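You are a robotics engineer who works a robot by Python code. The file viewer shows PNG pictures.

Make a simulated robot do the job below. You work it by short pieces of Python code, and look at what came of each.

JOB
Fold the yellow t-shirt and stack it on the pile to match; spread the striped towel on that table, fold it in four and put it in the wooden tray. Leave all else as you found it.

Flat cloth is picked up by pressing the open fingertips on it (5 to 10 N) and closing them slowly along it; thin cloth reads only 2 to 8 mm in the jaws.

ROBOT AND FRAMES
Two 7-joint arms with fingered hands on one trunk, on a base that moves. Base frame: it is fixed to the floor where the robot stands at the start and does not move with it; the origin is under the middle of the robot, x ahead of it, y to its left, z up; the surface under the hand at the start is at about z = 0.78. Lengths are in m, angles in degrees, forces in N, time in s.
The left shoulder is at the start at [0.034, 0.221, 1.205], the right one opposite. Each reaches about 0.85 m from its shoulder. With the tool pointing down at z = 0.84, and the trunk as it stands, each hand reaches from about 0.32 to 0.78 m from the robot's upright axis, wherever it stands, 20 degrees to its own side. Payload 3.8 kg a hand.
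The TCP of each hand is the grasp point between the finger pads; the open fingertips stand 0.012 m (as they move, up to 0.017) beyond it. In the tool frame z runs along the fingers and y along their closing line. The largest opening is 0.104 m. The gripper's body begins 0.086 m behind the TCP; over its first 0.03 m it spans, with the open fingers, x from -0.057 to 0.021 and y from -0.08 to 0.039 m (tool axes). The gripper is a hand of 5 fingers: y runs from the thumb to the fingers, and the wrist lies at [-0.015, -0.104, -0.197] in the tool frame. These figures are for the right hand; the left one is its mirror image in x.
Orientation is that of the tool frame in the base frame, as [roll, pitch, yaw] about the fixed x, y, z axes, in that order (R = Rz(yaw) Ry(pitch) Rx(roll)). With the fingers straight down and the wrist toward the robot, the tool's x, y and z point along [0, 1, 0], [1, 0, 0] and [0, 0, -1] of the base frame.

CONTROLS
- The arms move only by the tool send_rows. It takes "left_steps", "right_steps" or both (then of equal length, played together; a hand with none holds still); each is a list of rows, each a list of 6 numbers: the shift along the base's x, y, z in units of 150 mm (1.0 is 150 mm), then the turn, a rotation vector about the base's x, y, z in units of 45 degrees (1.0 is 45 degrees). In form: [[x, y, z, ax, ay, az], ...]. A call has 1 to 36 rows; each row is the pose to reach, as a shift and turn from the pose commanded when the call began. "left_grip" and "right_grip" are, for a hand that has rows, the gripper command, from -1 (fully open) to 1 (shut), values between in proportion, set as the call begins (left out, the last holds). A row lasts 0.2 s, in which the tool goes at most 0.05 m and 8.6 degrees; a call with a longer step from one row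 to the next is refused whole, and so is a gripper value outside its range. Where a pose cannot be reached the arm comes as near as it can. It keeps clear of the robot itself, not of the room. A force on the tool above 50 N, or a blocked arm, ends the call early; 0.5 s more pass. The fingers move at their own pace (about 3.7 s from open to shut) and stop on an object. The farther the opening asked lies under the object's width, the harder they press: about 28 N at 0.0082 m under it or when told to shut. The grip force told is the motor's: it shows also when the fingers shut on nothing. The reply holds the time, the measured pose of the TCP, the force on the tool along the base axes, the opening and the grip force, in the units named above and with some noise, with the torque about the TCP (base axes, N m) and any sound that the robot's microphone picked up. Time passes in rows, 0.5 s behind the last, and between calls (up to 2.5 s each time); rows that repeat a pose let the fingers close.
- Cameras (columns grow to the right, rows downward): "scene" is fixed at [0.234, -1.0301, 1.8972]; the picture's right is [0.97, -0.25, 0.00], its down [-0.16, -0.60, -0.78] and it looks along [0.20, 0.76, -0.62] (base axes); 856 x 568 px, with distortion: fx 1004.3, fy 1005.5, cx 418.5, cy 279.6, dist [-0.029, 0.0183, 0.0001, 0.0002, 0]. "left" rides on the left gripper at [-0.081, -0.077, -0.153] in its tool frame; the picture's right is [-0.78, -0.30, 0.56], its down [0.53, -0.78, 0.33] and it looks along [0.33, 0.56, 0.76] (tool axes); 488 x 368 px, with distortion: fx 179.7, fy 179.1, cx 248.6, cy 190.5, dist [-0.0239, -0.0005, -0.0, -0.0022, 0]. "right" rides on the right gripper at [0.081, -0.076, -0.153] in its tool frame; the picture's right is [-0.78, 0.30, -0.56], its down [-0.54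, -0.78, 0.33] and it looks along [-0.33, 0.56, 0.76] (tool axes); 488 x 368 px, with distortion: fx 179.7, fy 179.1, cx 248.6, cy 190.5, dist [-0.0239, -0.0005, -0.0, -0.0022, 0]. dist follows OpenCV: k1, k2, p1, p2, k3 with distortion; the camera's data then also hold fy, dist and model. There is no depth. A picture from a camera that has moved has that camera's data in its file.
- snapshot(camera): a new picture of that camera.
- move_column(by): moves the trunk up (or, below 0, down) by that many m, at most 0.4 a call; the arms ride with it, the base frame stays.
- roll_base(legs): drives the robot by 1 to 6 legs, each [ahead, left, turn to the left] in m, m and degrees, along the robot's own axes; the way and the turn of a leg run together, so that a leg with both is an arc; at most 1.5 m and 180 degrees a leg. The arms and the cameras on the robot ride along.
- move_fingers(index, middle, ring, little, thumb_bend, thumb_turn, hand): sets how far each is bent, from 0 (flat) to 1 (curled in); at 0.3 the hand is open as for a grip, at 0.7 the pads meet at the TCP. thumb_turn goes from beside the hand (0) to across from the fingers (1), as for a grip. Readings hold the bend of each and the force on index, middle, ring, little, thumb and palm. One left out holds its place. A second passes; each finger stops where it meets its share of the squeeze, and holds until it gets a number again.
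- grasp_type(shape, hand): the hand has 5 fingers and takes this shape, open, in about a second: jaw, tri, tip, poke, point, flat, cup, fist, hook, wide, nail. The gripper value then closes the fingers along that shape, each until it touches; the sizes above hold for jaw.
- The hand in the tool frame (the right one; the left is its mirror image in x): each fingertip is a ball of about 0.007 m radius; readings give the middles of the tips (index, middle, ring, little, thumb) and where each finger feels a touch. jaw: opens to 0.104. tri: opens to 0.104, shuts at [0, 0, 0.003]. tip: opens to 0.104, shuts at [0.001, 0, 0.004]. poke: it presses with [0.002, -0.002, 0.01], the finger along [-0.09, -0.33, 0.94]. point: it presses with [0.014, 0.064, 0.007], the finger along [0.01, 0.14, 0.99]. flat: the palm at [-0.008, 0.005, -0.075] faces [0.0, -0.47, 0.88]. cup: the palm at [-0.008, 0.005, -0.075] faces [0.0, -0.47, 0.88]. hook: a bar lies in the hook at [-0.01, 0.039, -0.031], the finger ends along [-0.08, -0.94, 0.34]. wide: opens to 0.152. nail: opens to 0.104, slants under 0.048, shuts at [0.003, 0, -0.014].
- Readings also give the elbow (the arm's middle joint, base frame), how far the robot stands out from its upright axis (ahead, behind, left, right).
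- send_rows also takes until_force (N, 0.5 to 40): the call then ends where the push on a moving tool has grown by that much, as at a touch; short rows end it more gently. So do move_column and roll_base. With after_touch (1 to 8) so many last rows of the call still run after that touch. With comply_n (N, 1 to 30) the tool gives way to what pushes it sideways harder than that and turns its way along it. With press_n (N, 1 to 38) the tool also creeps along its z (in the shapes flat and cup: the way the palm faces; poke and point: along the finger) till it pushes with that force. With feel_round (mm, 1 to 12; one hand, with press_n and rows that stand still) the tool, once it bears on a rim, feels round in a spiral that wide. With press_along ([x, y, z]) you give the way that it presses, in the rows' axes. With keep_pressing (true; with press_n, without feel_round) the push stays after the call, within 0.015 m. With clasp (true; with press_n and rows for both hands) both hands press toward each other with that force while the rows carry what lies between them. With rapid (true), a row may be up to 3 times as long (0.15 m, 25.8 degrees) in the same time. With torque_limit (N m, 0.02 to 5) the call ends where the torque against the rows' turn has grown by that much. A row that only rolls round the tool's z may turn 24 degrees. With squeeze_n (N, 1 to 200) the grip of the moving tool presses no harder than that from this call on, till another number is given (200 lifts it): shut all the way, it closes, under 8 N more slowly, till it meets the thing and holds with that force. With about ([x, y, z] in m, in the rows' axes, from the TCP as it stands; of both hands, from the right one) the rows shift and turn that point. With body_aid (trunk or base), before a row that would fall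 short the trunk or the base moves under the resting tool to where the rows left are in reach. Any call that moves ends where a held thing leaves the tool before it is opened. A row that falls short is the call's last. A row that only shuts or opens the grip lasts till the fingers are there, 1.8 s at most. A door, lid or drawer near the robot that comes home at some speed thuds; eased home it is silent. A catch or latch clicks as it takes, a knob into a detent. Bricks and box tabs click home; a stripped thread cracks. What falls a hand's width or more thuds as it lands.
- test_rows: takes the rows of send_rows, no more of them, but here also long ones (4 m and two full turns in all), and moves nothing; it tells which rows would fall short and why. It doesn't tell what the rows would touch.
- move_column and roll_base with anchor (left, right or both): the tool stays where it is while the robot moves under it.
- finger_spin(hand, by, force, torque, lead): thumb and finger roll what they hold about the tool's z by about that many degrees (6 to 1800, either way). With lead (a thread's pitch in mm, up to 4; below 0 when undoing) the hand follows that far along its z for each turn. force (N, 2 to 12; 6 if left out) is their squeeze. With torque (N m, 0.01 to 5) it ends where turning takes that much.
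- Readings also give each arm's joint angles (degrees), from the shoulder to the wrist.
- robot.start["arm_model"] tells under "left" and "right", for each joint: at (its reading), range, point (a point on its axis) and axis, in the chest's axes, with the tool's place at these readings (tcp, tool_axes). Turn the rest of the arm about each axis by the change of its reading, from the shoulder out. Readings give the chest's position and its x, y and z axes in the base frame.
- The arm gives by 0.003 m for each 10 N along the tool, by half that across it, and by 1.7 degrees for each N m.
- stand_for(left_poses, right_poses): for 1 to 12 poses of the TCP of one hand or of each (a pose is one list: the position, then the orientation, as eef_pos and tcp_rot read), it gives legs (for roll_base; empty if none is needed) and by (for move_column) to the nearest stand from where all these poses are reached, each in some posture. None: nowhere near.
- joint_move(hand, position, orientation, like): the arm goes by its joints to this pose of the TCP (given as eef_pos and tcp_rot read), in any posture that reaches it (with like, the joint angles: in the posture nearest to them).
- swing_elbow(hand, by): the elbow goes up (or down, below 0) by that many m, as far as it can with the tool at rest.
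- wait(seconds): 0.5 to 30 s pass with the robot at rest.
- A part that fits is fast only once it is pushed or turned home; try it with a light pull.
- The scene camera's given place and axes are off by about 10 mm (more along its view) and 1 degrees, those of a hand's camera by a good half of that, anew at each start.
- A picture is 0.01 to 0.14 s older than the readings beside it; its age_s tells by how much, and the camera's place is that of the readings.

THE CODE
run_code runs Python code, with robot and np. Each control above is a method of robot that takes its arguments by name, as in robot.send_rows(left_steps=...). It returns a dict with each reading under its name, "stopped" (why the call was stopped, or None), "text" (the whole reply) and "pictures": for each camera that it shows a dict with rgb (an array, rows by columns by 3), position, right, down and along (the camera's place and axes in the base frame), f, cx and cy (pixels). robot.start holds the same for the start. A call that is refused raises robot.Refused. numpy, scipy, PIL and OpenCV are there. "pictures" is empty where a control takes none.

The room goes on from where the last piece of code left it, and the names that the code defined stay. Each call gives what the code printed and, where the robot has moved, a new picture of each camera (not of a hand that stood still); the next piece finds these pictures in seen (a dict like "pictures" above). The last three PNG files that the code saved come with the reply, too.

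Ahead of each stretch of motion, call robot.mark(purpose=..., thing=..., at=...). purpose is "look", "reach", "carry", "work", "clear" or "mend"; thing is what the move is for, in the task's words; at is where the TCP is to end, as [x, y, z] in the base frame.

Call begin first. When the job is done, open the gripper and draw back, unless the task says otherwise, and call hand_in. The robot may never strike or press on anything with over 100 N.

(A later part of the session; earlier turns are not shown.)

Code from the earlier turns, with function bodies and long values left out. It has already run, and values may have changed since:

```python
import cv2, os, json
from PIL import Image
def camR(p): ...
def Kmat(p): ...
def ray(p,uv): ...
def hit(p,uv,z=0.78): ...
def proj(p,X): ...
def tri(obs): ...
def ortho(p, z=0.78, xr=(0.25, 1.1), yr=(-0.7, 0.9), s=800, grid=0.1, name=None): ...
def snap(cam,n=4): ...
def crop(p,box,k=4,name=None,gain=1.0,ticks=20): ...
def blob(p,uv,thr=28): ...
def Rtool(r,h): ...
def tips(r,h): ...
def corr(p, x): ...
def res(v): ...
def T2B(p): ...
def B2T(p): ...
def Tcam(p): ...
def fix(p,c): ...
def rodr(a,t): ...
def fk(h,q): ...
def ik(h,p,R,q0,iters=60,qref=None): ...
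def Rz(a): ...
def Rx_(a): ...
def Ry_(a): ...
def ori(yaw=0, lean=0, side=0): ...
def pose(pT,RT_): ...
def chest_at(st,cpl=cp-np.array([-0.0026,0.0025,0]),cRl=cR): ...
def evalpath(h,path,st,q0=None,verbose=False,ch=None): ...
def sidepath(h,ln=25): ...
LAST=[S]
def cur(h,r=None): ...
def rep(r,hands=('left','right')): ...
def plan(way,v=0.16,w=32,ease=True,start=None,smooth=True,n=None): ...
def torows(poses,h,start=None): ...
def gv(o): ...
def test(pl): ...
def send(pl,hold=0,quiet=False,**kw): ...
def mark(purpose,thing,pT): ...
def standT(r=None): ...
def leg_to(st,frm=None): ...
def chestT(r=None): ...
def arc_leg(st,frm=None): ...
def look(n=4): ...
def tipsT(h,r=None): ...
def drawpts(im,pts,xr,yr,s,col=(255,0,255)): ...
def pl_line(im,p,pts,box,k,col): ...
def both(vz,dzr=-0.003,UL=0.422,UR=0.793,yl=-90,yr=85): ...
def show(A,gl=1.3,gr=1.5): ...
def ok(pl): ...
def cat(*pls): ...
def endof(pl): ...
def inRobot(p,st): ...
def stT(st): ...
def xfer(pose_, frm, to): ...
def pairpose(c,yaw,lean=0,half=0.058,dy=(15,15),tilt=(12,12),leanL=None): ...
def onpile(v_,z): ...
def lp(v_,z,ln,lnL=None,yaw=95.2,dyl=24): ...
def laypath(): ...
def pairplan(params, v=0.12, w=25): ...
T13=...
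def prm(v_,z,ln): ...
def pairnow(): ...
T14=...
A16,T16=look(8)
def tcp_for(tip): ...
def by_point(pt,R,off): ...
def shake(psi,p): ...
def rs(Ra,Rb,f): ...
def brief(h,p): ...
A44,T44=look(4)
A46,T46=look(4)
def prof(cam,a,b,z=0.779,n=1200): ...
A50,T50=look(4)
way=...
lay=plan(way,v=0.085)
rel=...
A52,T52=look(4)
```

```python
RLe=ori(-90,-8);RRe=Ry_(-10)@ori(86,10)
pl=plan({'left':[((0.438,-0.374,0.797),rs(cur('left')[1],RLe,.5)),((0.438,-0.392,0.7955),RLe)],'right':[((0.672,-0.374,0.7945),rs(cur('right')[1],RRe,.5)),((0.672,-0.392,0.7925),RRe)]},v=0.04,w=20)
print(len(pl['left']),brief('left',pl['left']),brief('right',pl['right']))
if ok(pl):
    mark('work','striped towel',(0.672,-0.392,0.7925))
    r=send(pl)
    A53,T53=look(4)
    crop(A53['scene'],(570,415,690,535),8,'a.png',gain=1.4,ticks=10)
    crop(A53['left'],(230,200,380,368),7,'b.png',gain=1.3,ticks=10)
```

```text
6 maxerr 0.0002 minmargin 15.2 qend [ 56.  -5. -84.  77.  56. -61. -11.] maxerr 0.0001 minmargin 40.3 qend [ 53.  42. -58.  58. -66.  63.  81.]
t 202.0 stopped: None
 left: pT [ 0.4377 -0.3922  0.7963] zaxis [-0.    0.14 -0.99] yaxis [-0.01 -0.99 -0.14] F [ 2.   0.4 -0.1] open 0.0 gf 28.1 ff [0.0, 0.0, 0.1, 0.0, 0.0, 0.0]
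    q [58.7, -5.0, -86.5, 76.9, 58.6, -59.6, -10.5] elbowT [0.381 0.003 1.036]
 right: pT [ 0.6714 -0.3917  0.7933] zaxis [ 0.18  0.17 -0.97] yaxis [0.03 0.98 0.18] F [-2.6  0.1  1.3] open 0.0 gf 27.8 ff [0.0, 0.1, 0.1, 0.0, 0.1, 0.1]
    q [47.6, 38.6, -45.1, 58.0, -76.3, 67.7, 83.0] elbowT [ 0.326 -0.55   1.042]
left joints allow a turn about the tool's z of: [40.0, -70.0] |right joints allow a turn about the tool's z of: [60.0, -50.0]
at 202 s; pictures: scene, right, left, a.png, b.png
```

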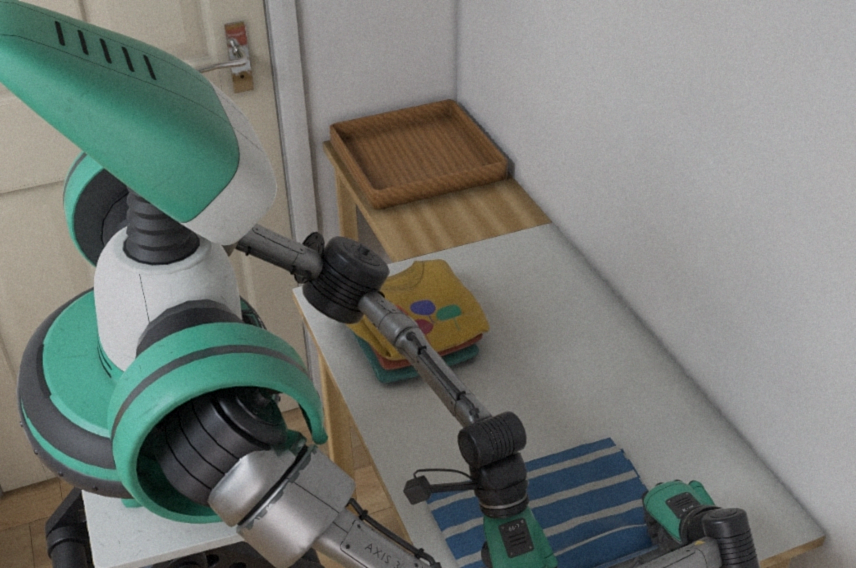

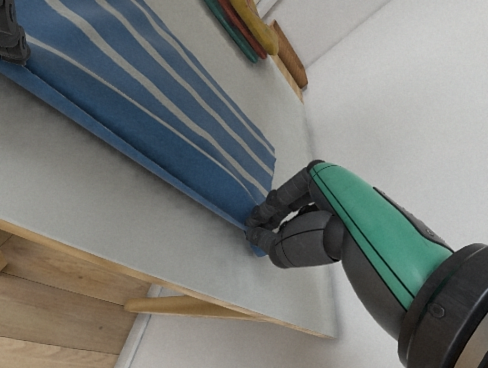

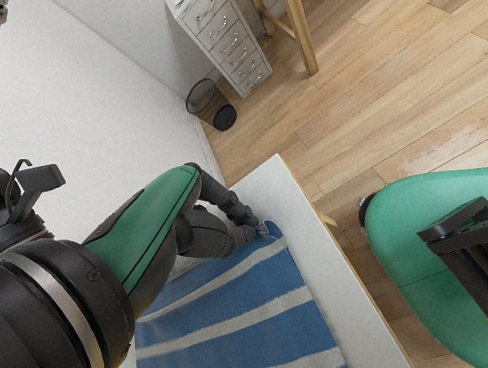

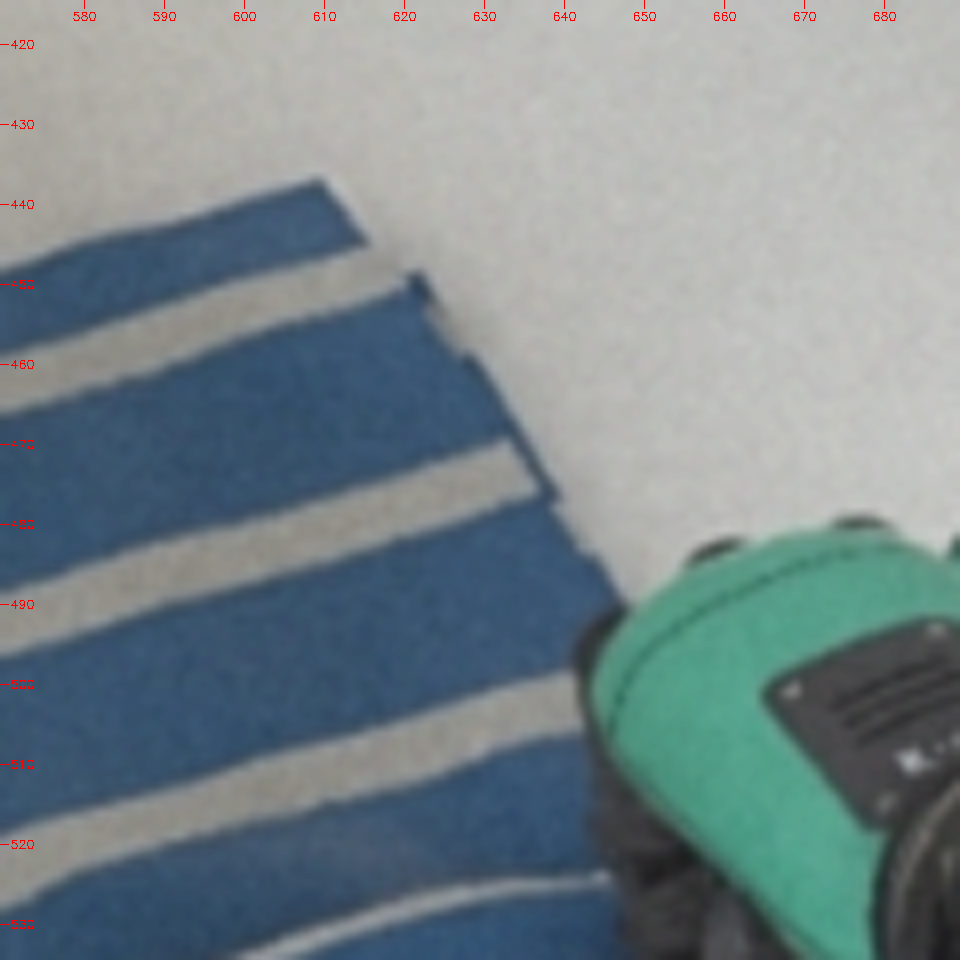

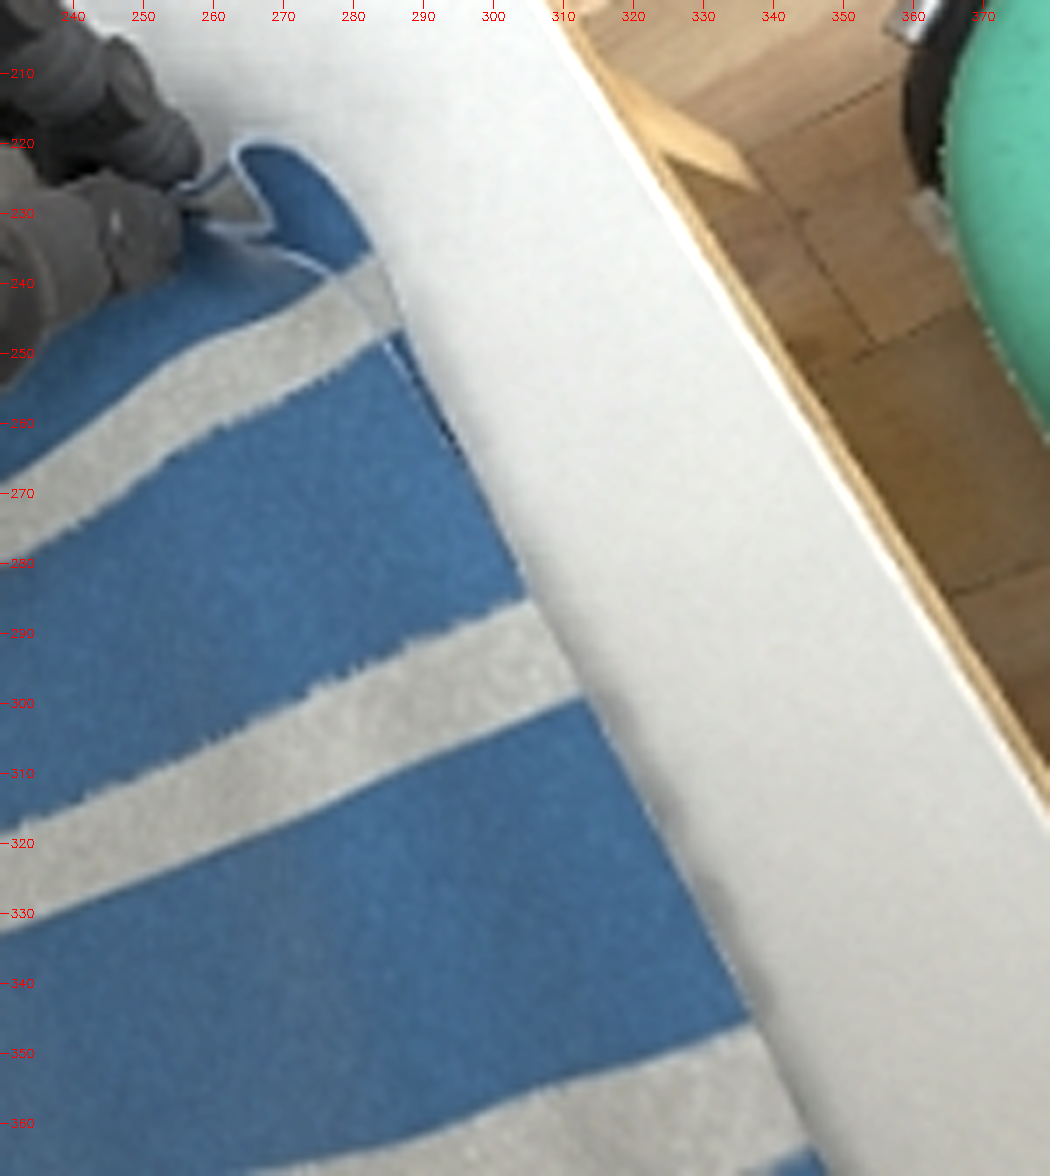

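```python
for uv in [(609.5,436.5),(621.5,448.5)]: print(uv,hit(T53['scene'],uv,0.781))
pp=pairpose((0.556,-0.315,0.84),0,0,half=0.07,dy=(9,9),tilt=(10,10))
for h in pp: print(h,np.round(pp[h][0],3),'cam',np.round(pp[h][0]+pp[h][1]@np.array([0.081 if h=='right' else -0.081,-0.077,-0.153]),3))
rel=plan({'left':[((0.438,-0.408,0.803),RLe)],'right':[((0.672,-0.408,0.80),RRe)]},n=7)
go=plan({'left':[((0.44,-0.41,0.835),RLe),((0.50,-0.30,0.865),rs(RLe,pp['left'][1],.6)),pp['left']],
         'right':[((0.671,-0.412,0.833),RRe),((0.625,-0.40,0.865),rs(RRe,pp['right'][1],.55)),pp['right']]},v=0.14,w=34,start=endof(rel))
pl=cat(rel,go)
print(len(pl['left']),brief('left',pl['left']),brief('right',pl['right']))
if ok(pl):
    mark('clear','striped towel',(0.671,-0.412,0.833))
    r=send({h:pl[h][:9] for h in pl},left_grip=gv(0.045),right_grip=gv(0.045),quiet=True)
    mark('reach','striped towel',(0.556,-0.385,0.79))
    r=send({h:pl[h][9:] for h in pl})
    A54,T54=look(4)
    xr=(0.36,0.76);yr=(-0.48,-0.12)
    Image.fromarray(np.hstack([ortho(T54[c],z=0.781,xr=xr,yr=yr,s=1700,grid=0.05) for c in ('scene','left','right')])).save('a.png')
```

```text
(609.5, 436.5) [ 0.7105 -0.1974  0.781 ]
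(621.5, 448.5) [ 0.7148 -0.2248  0.781 ]
left [ 0.556 -0.245  0.84 ] cam [ 0.467 -0.285  1.002]
right [ 0.556 -0.385  0.84 ] cam [ 0.467 -0.345  1.002]
23 maxerr 0.0002 minmargin 15.0 qend [ 48.  20. -73. 105.  15. -74.  71.] maxerr 0.0174 minmargin 2.0 qend [   1.   -1.   12.  120. -159.   82.  166.]
t 208.0 stopped: None
 left: pT [ 0.5566 -0.2443  0.8397] zaxis [-0.   -0.17 -0.98] yaxis [ 0.99 -0.15  0.02] F [-0.5  0.2 -0.4] open 0.0438 gf 0.1 ff [0.0, 0.1, 0.1, 0.0, 0.0, 0.0]
    q [50.6, 20.7, -75.3, 104.7, 16.8, -74.0, 73.6] elbowT [0.356 0.133 1.012]
 right: pT [ 0.556  -0.3853  0.8401] zaxis [ 0.    0.18 -0.98] yaxis [0.99 0.15 0.03] F [-0.4 -0.1  0. ] open 0.0448 gf 0.1 ff [0.0, 0.1, 0.0, 0.0, 0.0, 0.0]
    q [-0.9, 6.5, 8.5, 120.7, -155.7, 79.1, 172.6] elbowT [ 0.147 -0.422  0.913]
left joints allow a turn about the tool's z of: [210.0, -70.0] |right joints allow a turn about the tool's z of: [0.0, -360.0]
at 208 s; pictures: scene, right, left, a.png
```

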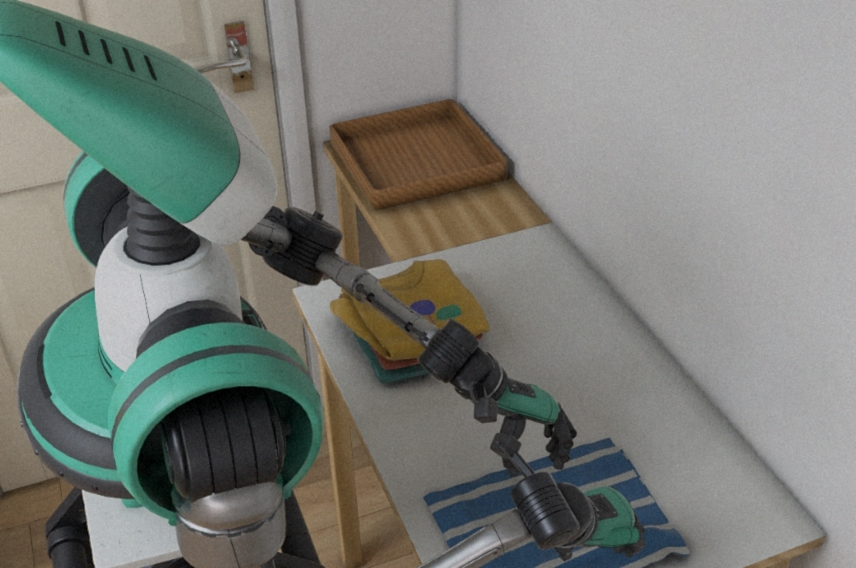

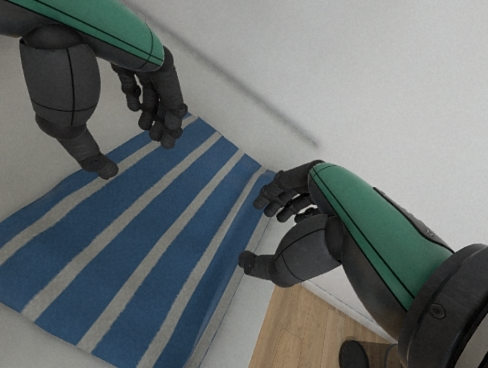

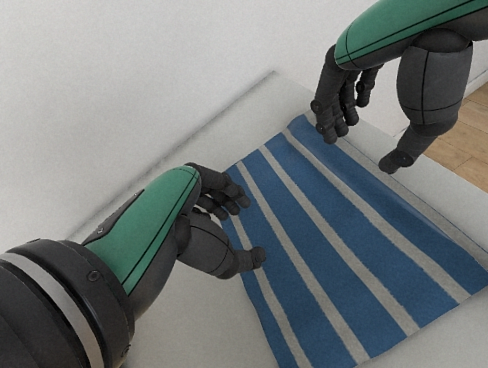

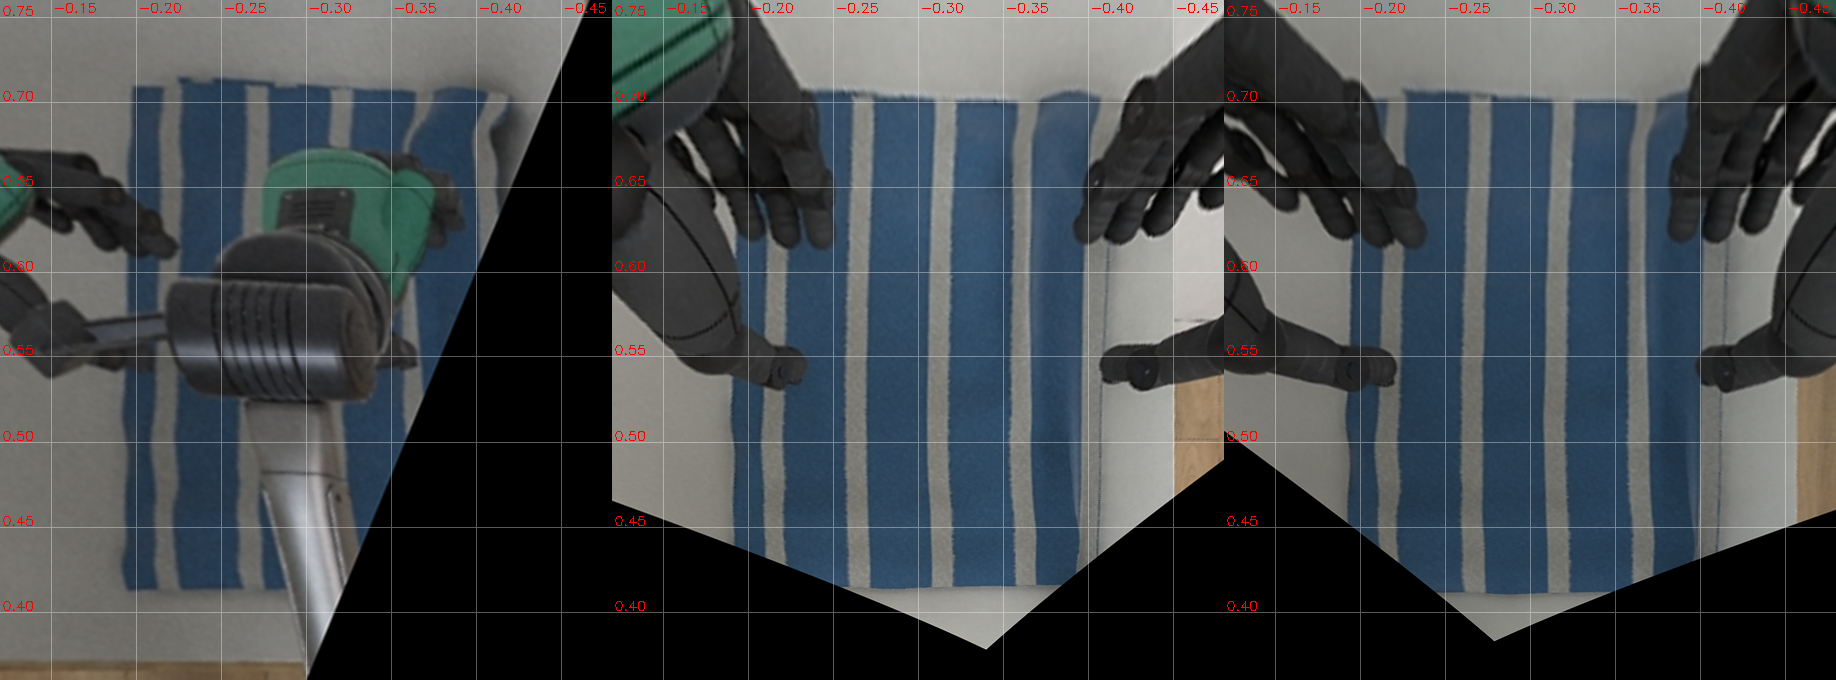

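```python
crop(A54['scene'],(310,85,530,220),6,'a.png',gain=1.5,ticks=10)
crop(A50['right'],(235,50,315,140),10,'b.png',gain=1.6,ticks=10)
ims=[]
for n in ('T0','T1','T8','T13','T14','T16'):
    if n in globals():
        for c in ('left','right'):
            cam=globals()[n].get(c)
            if cam is None: continue
            uv=proj(cam,np.array([[0.59,0.5,0.82],[0.88,0.5,0.82],[0.88,0.79,0.82],[0.59,0.79,0.82]]))
            print(n,c,np.round(cam['position'],2),np.round(uv).astype(int).tolist())
```

```text
T0 left [0.31 0.14 1.08] [[159, 238], [150, 167], [107, 217], [102, 292]]
T0 right [ 0.52 -0.04  1.15] [[-10000, -10000], [-10000, -10000], [-10000, -10000], [-10000, -10000]]
T1 left [0.32 0.11 1.08] [[192, 149], [209, 76], [161, 109], [141, 170]]
T1 right [0.59 0.07 1.15] [[-49, 22], [146, 34], [81, -59], [-10000, -10000]]
T8 left [0.34 0.   1.07] [[-10000, -10000], [-10000, -10000], [-10000, -10000], [-10000, -10000]]
T8 right [ 0.7  -0.15  1.1 ] [[217, 29], [288, 94], [295, 61], [242, 7]]
T13 left [0.47 0.2  1.19] [[289, 172], [365, 101], [294, 88], [239, 138]]
T13 right [0.54 0.21 1.19] [[258, 221], [342, 299], [355, 226], [296, 172]]
T14 left [0.49 0.02 1.1 ] [[249, 144], [317, 82], [268, 81], [219, 126]]
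T14 right [0.56 0.02 1.09] [[279, 187], [352, 251], [350, 205], [299, 160]]
T16 left [0.46 0.09 1.14] [[274, 144], [337, 65], [275, 72], [231, 127]]
T16 right [ 0.51 -0.15  1.15] [[183, 64], [253, 104], [245, 67], [186, 26]]
at 208 s; pictures: a.png, b.png
```

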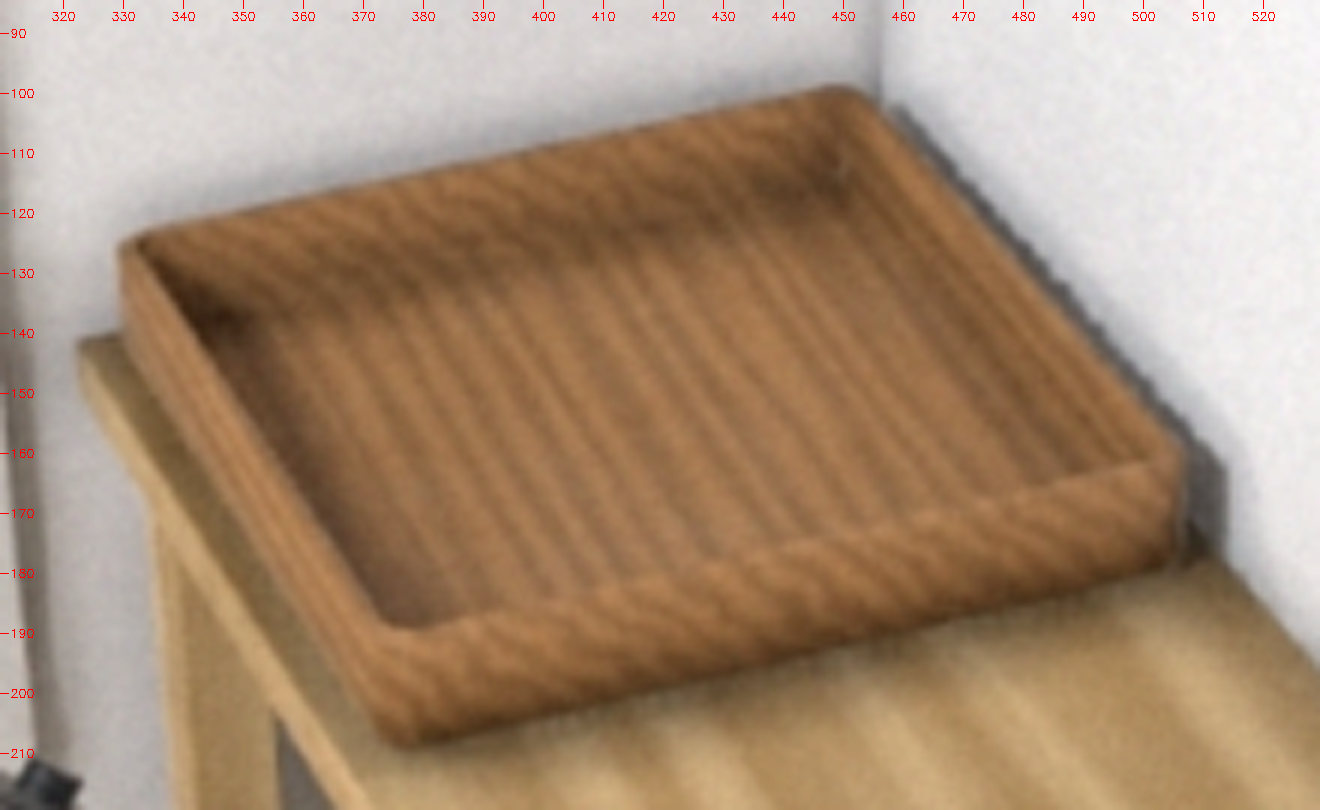

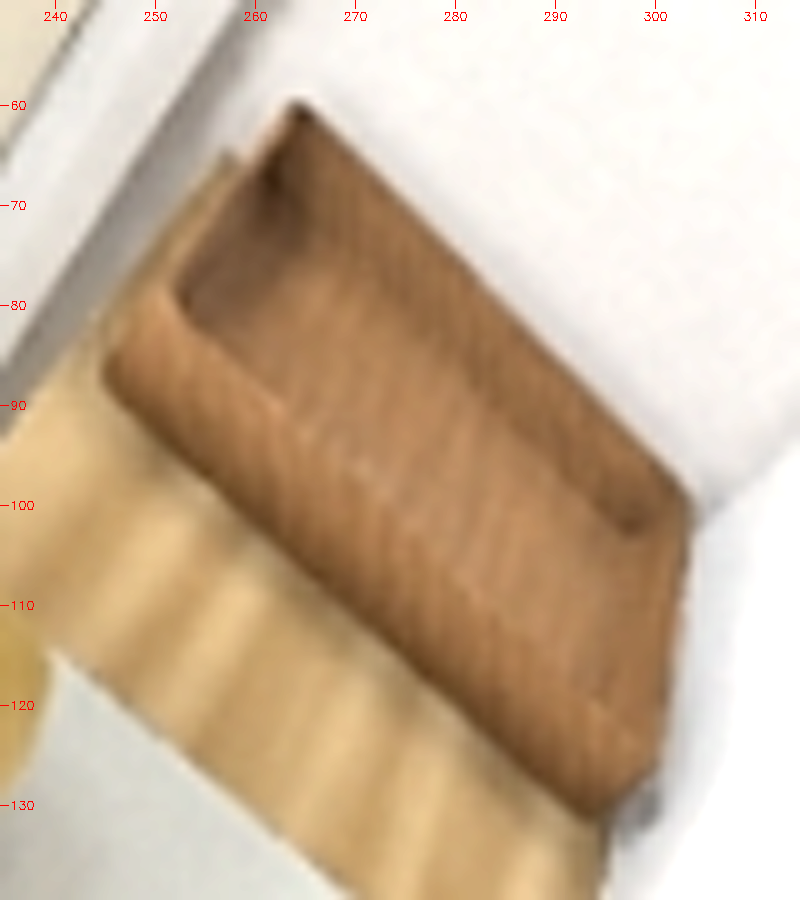

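```python
S=T54['scene']
print('bottom',hit(S,(375,210),0.777),hit(S,(506,178),0.777),hit(S,(330,143),0.777),'table corner',hit(S,(322.5,141.5),0.777))
for z in (0.82,0.825,0.83):
    print(z,[np.round(hit(S,uv,z)[:2],3).tolist() for uv in [(373.5,191.5),(508,159),(451,97.5),(328,125)]])
print(tri([(S,(328.5,124.5)),(T50['right'],(264,59))]),tri([(S,(451,97.5)),(T50['right'],(304,99))]))
ims=[]
for cam in (S,T13['left'],T14['left'],T16['left']):
    ims.append(ortho(cam,z=0.825,xr=(0.52,0.94),yr=(0.42,0.86),s=1100,grid=0.05))
Image.fromarray(np.vstack([np.hstack(ims[:2]),np.hstack(ims[2:])])).save('a.png')
```

```text
bottom [0.591 0.501 0.777] [0.8757 0.503  0.777 ] [0.5873 0.7791 0.777 ] table corner [0.5742 0.7916 0.777 ]
0.82 [[0.59, 0.502], [0.88, 0.505], [0.875, 0.788], [0.587, 0.782]]
0.825 [[0.588, 0.495], [0.876, 0.498], [0.872, 0.779], [0.585, 0.773]]
0.83 [[0.586, 0.487], [0.872, 0.491], [0.868, 0.771], [0.582, 0.765]]
(array([0.5874, 0.7785, 0.823 ]), array([0.0002, 0.0002])) (array([0.8716, 0.7805, 0.824 ]), array([0.0006, 0.0006]))
at 208 s; pictures: a.png
```

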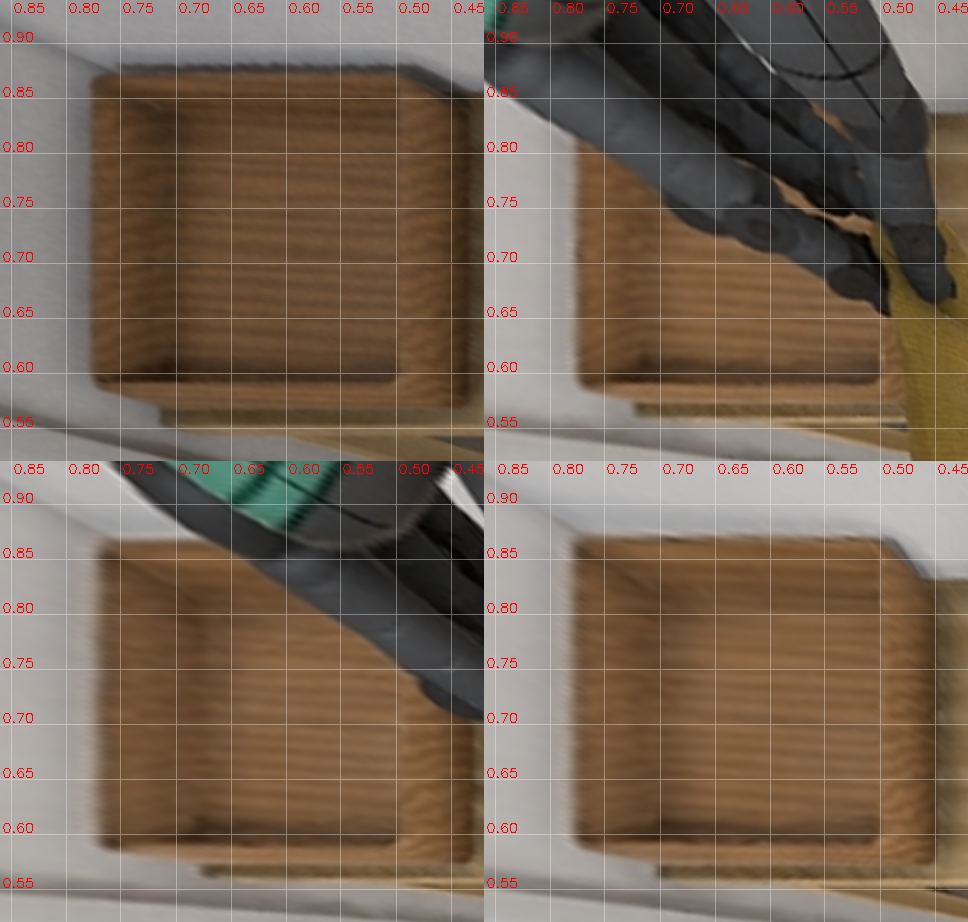

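```python
S=T54['scene']
def hitv(cam,uv,v):
    d=ray(cam,uv)[0];p=np.array(cam['position']);return p+d*(v-p[1])/d[1]
for v in (0.82,0.76): print(v,[np.round(hitv(S,uv,v),3).tolist() for uv in [(236,22),(244,90),(243,62),(195,68),(283,150),(300,150)]])
crop(A54['scene'],(150,0,350,300),4,'c.png',gain=1.4)
st=standT();print(st)
ims=[]
for cam in (T44['right'],T44['left'],T52['left'],T46['left']):
    im=ortho(cam,z=0.22,xr=(-0.1,0.55),yr=(-0.6,0.35),s=700,grid=0.1)
    cv2.circle(im,(int((0.35-st[1])*700),int((0.55-st[0])*700)),int(0.31*700),(255,0,255),1)
    ims.append(im)
Image.fromarray(np.vstack([np.hstack(ims[:2]),np.hstack(ims[2:])])).save('a.png')
print(robot.start['text'][:3000])
```

```text
0.82 [[0.428, 0.82, 1.068], [0.425, 0.82, 0.92], [0.431, 0.82, 0.981], [0.334, 0.82, 0.988], [0.492, 0.82, 0.76], [0.529, 0.82, 0.751]]
0.76 [[0.418, 0.76, 1.095], [0.415, 0.76, 0.951], [0.42, 0.76, 1.011], [0.326, 0.76, 1.017], [0.479, 0.76, 0.796], [0.515, 0.76, 0.788]]
(np.float64(0.10945369351375894), np.float64(-0.16194597548625936), np.float64(-0.10000000000000142))
time_s: 0.0
left_eef_pos: [0.37, 0.2674, 0.9208]
left_tcp_rot: [-179.9, 0.2, 89.6]
left_contact_force: [0.0, 0.0, 0.0]
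left_torque: [0.0, 0.0, 0.0]
left_opening: 0.1036
left_grip_force: 0.1
left_shape: jaw
left_bend: [0.3, 0.3, 0.3, 0.3, 0.3, 0.97]
left_finger forces: [0.1, 0.0, 0.0, 0.1, 0.0, 0.1]
left_fingertips: [[-0.0064, 0.0584, 0.003], [0.0112, 0.0581, 0.0048], [0.0284, 0.0602, -0.0002], [0.0427, 0.0562, -0.0185], [0.001, -0.0595, 0.0024]]
left_joint angles: [-10.3, 25.5, 10.7, 143.0, 24.4, -90.3, 13.9]
left_elbow: [-0.0061, 0.3521, 0.945]
right_eef_pos: [0.5932, -0.0639, 0.9952]
right_tcp_rot: [-179.8, 0.1, 90.0]
right_contact_force: [0.0, 0.0, 0.0]
right_torque: [0.0, 0.0, 0.0]
right_opening: 0.1036
right_grip_force: 0.1
right_shape: jaw
right_bend: [0.3, 0.3, 0.3, 0.3, 0.3, 0.97]
right_finger forces: [0.0, 0.2, 0.1, 0.0, 0.0, 0.1]
right_fingertips: [[0.0058, 0.0572, 0.0026], [-0.0108, 0.059, 0.0042], [-0.0284, 0.0586, 0.0004], [-0.0426, 0.0573, -0.0184], [-0.0004, -0.0595, 0.0022]]
right_joint angles: [73.3, 27.2, -64.2, 91.0, 40.3, -83.9, 54.4]
right_elbow: [0.292, -0.331, 1.1171]
trunk travel left (down, up): [-0.28, 0.177]
robot x, y, heading: [-0.0026, 0.0025, 0.0]
stands out: [0.67, 0.32, 0.42, 0.41]
chest position: [-0.0054, 0.0001, 1.2082]
chest axes: [[0.9965, 0.0, -0.0836], [0.0, 1.0, 0.0], [0.0836, 0.0, 0.9965]]
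at 208 s; pictures: c.png, a.png
```

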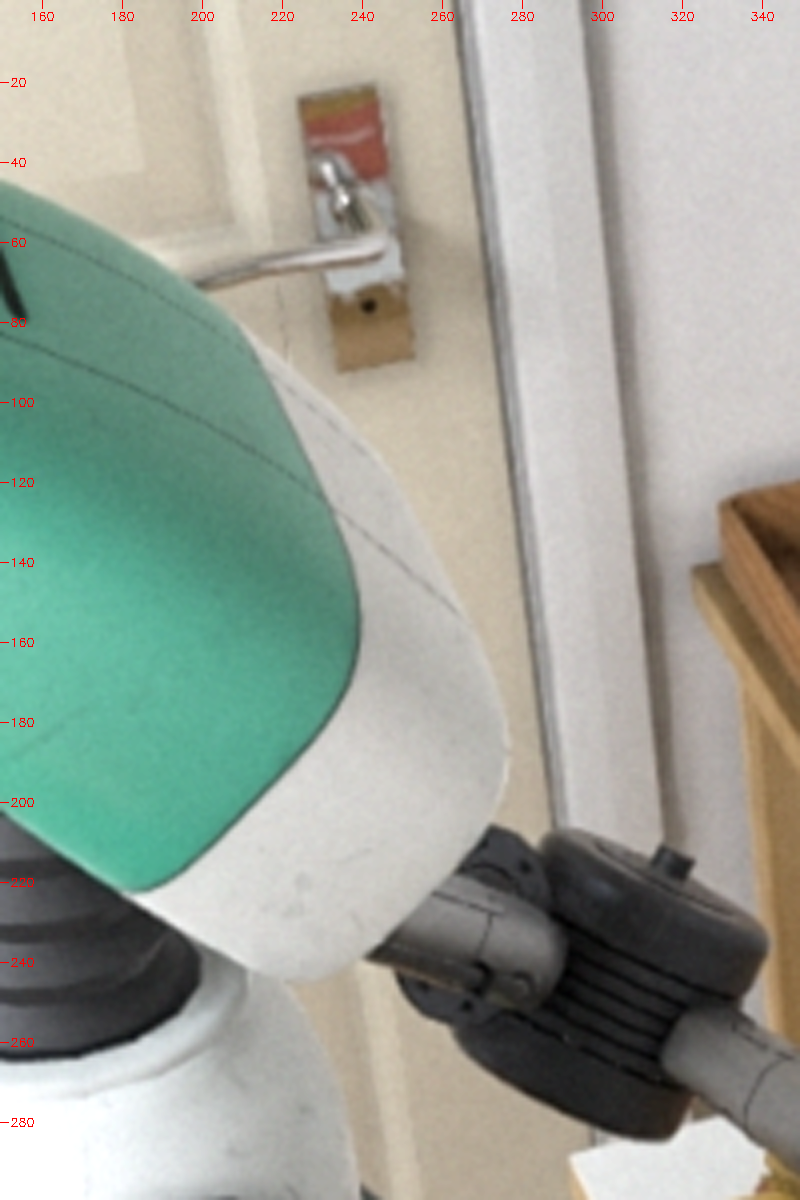

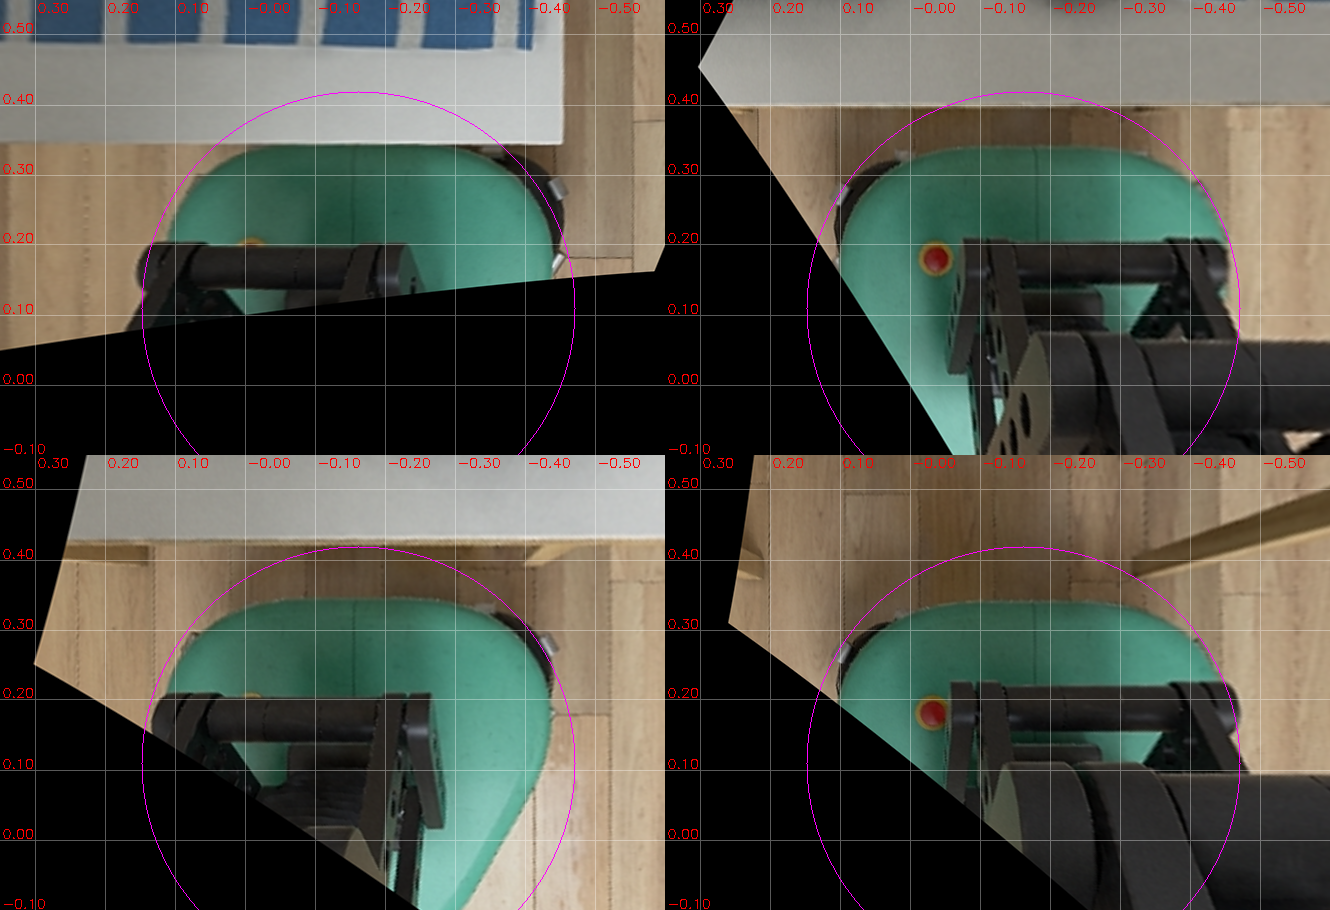

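```python
def PP(u,v,z,yaw,lean,a,half=0.0675):
    # a: 0 = both hands tilt out alike, 1 = left hand upright (next to the wall), right hand tilts more
    return pairpose((u,v,z),yaw,lean,half=half,dy=(10-8*a,10+8*a),tilt=(11-9*a,11+9*a))
def seqplan(rows,st_list,n_each=4):
    out={'left':[],'right':[]}
    now=standT();keys=[]
    for r_,st in zip(rows,st_list):
        p=PP(*r_);keys.append({h:(xfer(p[h],st,now) if st is not None else p[h]) for h in p})
    prev={h:cur(h) for h in out}
    for k in keys:
        for h in out:
            for f in np.linspace(0,1,n_each+1)[1:]:
                out[h].append((prev[h][0]*(1-f)+k[h][0]*f,rs(prev[h][1],k[h][1],f)))
        prev=k
    return out
for st in [(0.09,0.32,15),(0.085,0.33,20),(0.10,0.30,10),(0.08,0.36,10)]:
    rows=[(0.558,-0.3175,0.79,0,0,0),(0.58,-0.29,0.96,0,15,0),(0.68,0.55,1.03,0,35,0.6),(0.80,0.627,0.96,0,42,1),(0.795,0.627,0.915,0,42,1),(0.73,0.627,0.86,0,28,1),(0.665,0.627,0.805,0,10,1),(0.65,0.62,0.92,0,15,1)]
    sp=seqplan(rows,[None,None]+[st]*6)
    print(st,robot.test_rows(**{h+'_steps':torows(sp[h],h) for h in sp})['text'].split('left fingertips')[0][:700])
    for h in sp:
        e=evalpath(h,sp[h],standT(),q0=LAST[0][h+'_joint angles'],ch=chestT())
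        print('  ',h,[(round(float(x[0]),3),int(x[1])) for x in e[3::4]])
        if h=='left': print('     elbow',[np.round(xfer((x[3][3],np.eye(3)),standT(),st)[0],2).tolist() for x in e[11::4]])
```

```text
(0.09, 0.32, 15) right hand would fall short: row 9, 10, 11, 12, 13, 14, 15, 16, 17, 18, 19, 20, 21, 22, 23, 24, 25, 26, 27, 28, 29, 30, 31, 32 (row 9: joint 5, 7 at its end (1 is at the shoulder); short by 0.029 m and 3.0 degrees; another posture of the arm reaches the last pose; with body_aid the robot looks for a place from which the rows are in reach)

   left [(0.0, 41), (0.0, 24), (0.0, 42), (0.0, 53), (0.0, 48), (0.0, 60), (0.0, 64), (0.0, 53)]
     elbow [[0.18, 0.79, 1.1], [0.27, 0.73, 1.09], [0.27, 0.71, 1.07], [0.23, 0.75, 1.07], [0.21, 0.76, 1.07], [0.18, 0.79, 1.1]]
   right [(0.0, 7), (0.0, 3), (0.133, 2), (0.202, 2), (0.172, 2), (0.174, 2), (0.071, 2), (0.087, 2)]
(0.085, 0.33, 20) right hand would fall short: row 9, 10, 11, 12, 13, 14, 15, 16, 17, 18, 19, 20, 21, 22, 23, 24, 25, 26, 27, 28, 29, 30, 31, 32 (row 9: joint 5, 7 at its end (1 is at the shoulder); short by 0.019 m and 2.0 degrees; another posture of the arm reaches the last pose; with body_aid the robot looks for a place from which the rows are in reach)

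   left [(0.0, 41), (0.0, 24), (0.0, 47), (0.0, 42), (0.0, 35), (0.0, 51), (0.0, 55), (0.0, 58)]
     elbow [[0.18, 0.78, 1.09], [0.27, 0.71, 1.1], [0.27, 0.69, 1.09], [0.23, 0.74, 1.08], [0.21, 0.75, 1.07], [0.18, 0.78, 1.09]]
   right [(0.0, 7), (0.0, 3), (0.143, 2), (0.152, 2), (0.12, 2), (0.134, 2), (0.068, 2), (0.099, 2)]
(0.1, 0.3, 10) right hand would fall short: row 9, 10, 11, 12, 13, 14, 15, 16, 17, 18, 19, 20, 21, 22, 23, 24, 25, 26, 27, 28, 29, 30, 31, 32 (row 9: joint 5, 7 at its end (1 is at the shoulder); short by 0.04 m and 3.0 degrees; another posture of the arm reaches the last pose; with body_aid the robot looks for a place from which the rows are in reach)

   left [(0.0, 41), (0.0, 24), (0.0, 36), (0.0, 62), (0.0, 57), (0.0, 70), (0.0, 67), (0.0, 47)]
     elbow [[0.18, 0.79, 1.11], [0.27, 0.73, 1.08], [0.26, 0.72, 1.06], [0.23, 0.75, 1.07], [0.22, 0.76, 1.09], [0.18, 0.79, 1.12]]
   right [(0.0, 7), (0.0, 3), (0.122, 2), (0.273, 2), (0.261, 2), (0.237, 2), (0.105, 2), (0.081, 2)]
(0.08, 0.36, 10) right hand would fall short: row 9, 10, 11, 12, 13, 14, 15, 16, 17, 18, 19, 20, 21, 22, 23, 24, 25, 26, 27, 28, 29, 30, 31, 32 (row 9: joint 5, 7 at its end (1 is at the shoulder); short by 0.023 m and 2.0 degrees; another posture of the arm reaches the last pose; with body_aid the robot looks for a place from which the rows are in reach)

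   left [(0.0, 41), (0.0, 24), (0.0, 37), (0.0, 56), (0.0, 52), (0.0, 63), (0.0, 66), (0.0, 47)]
     elbow [[0.2, 0.82, 1.09], [0.27, 0.76, 1.06], [0.26, 0.74, 1.04], [0.23, 0.78, 1.05], [0.22, 0.8, 1.06], [0.19, 0.83, 1.09]]
   right [(0.0, 7), (0.0, 3), (0.121, 2), (0.142, 2), (0.1, 2), (0.113, 2), (0.052, 2), (0.082, 2)]
at 208 s; pictures: scene
```

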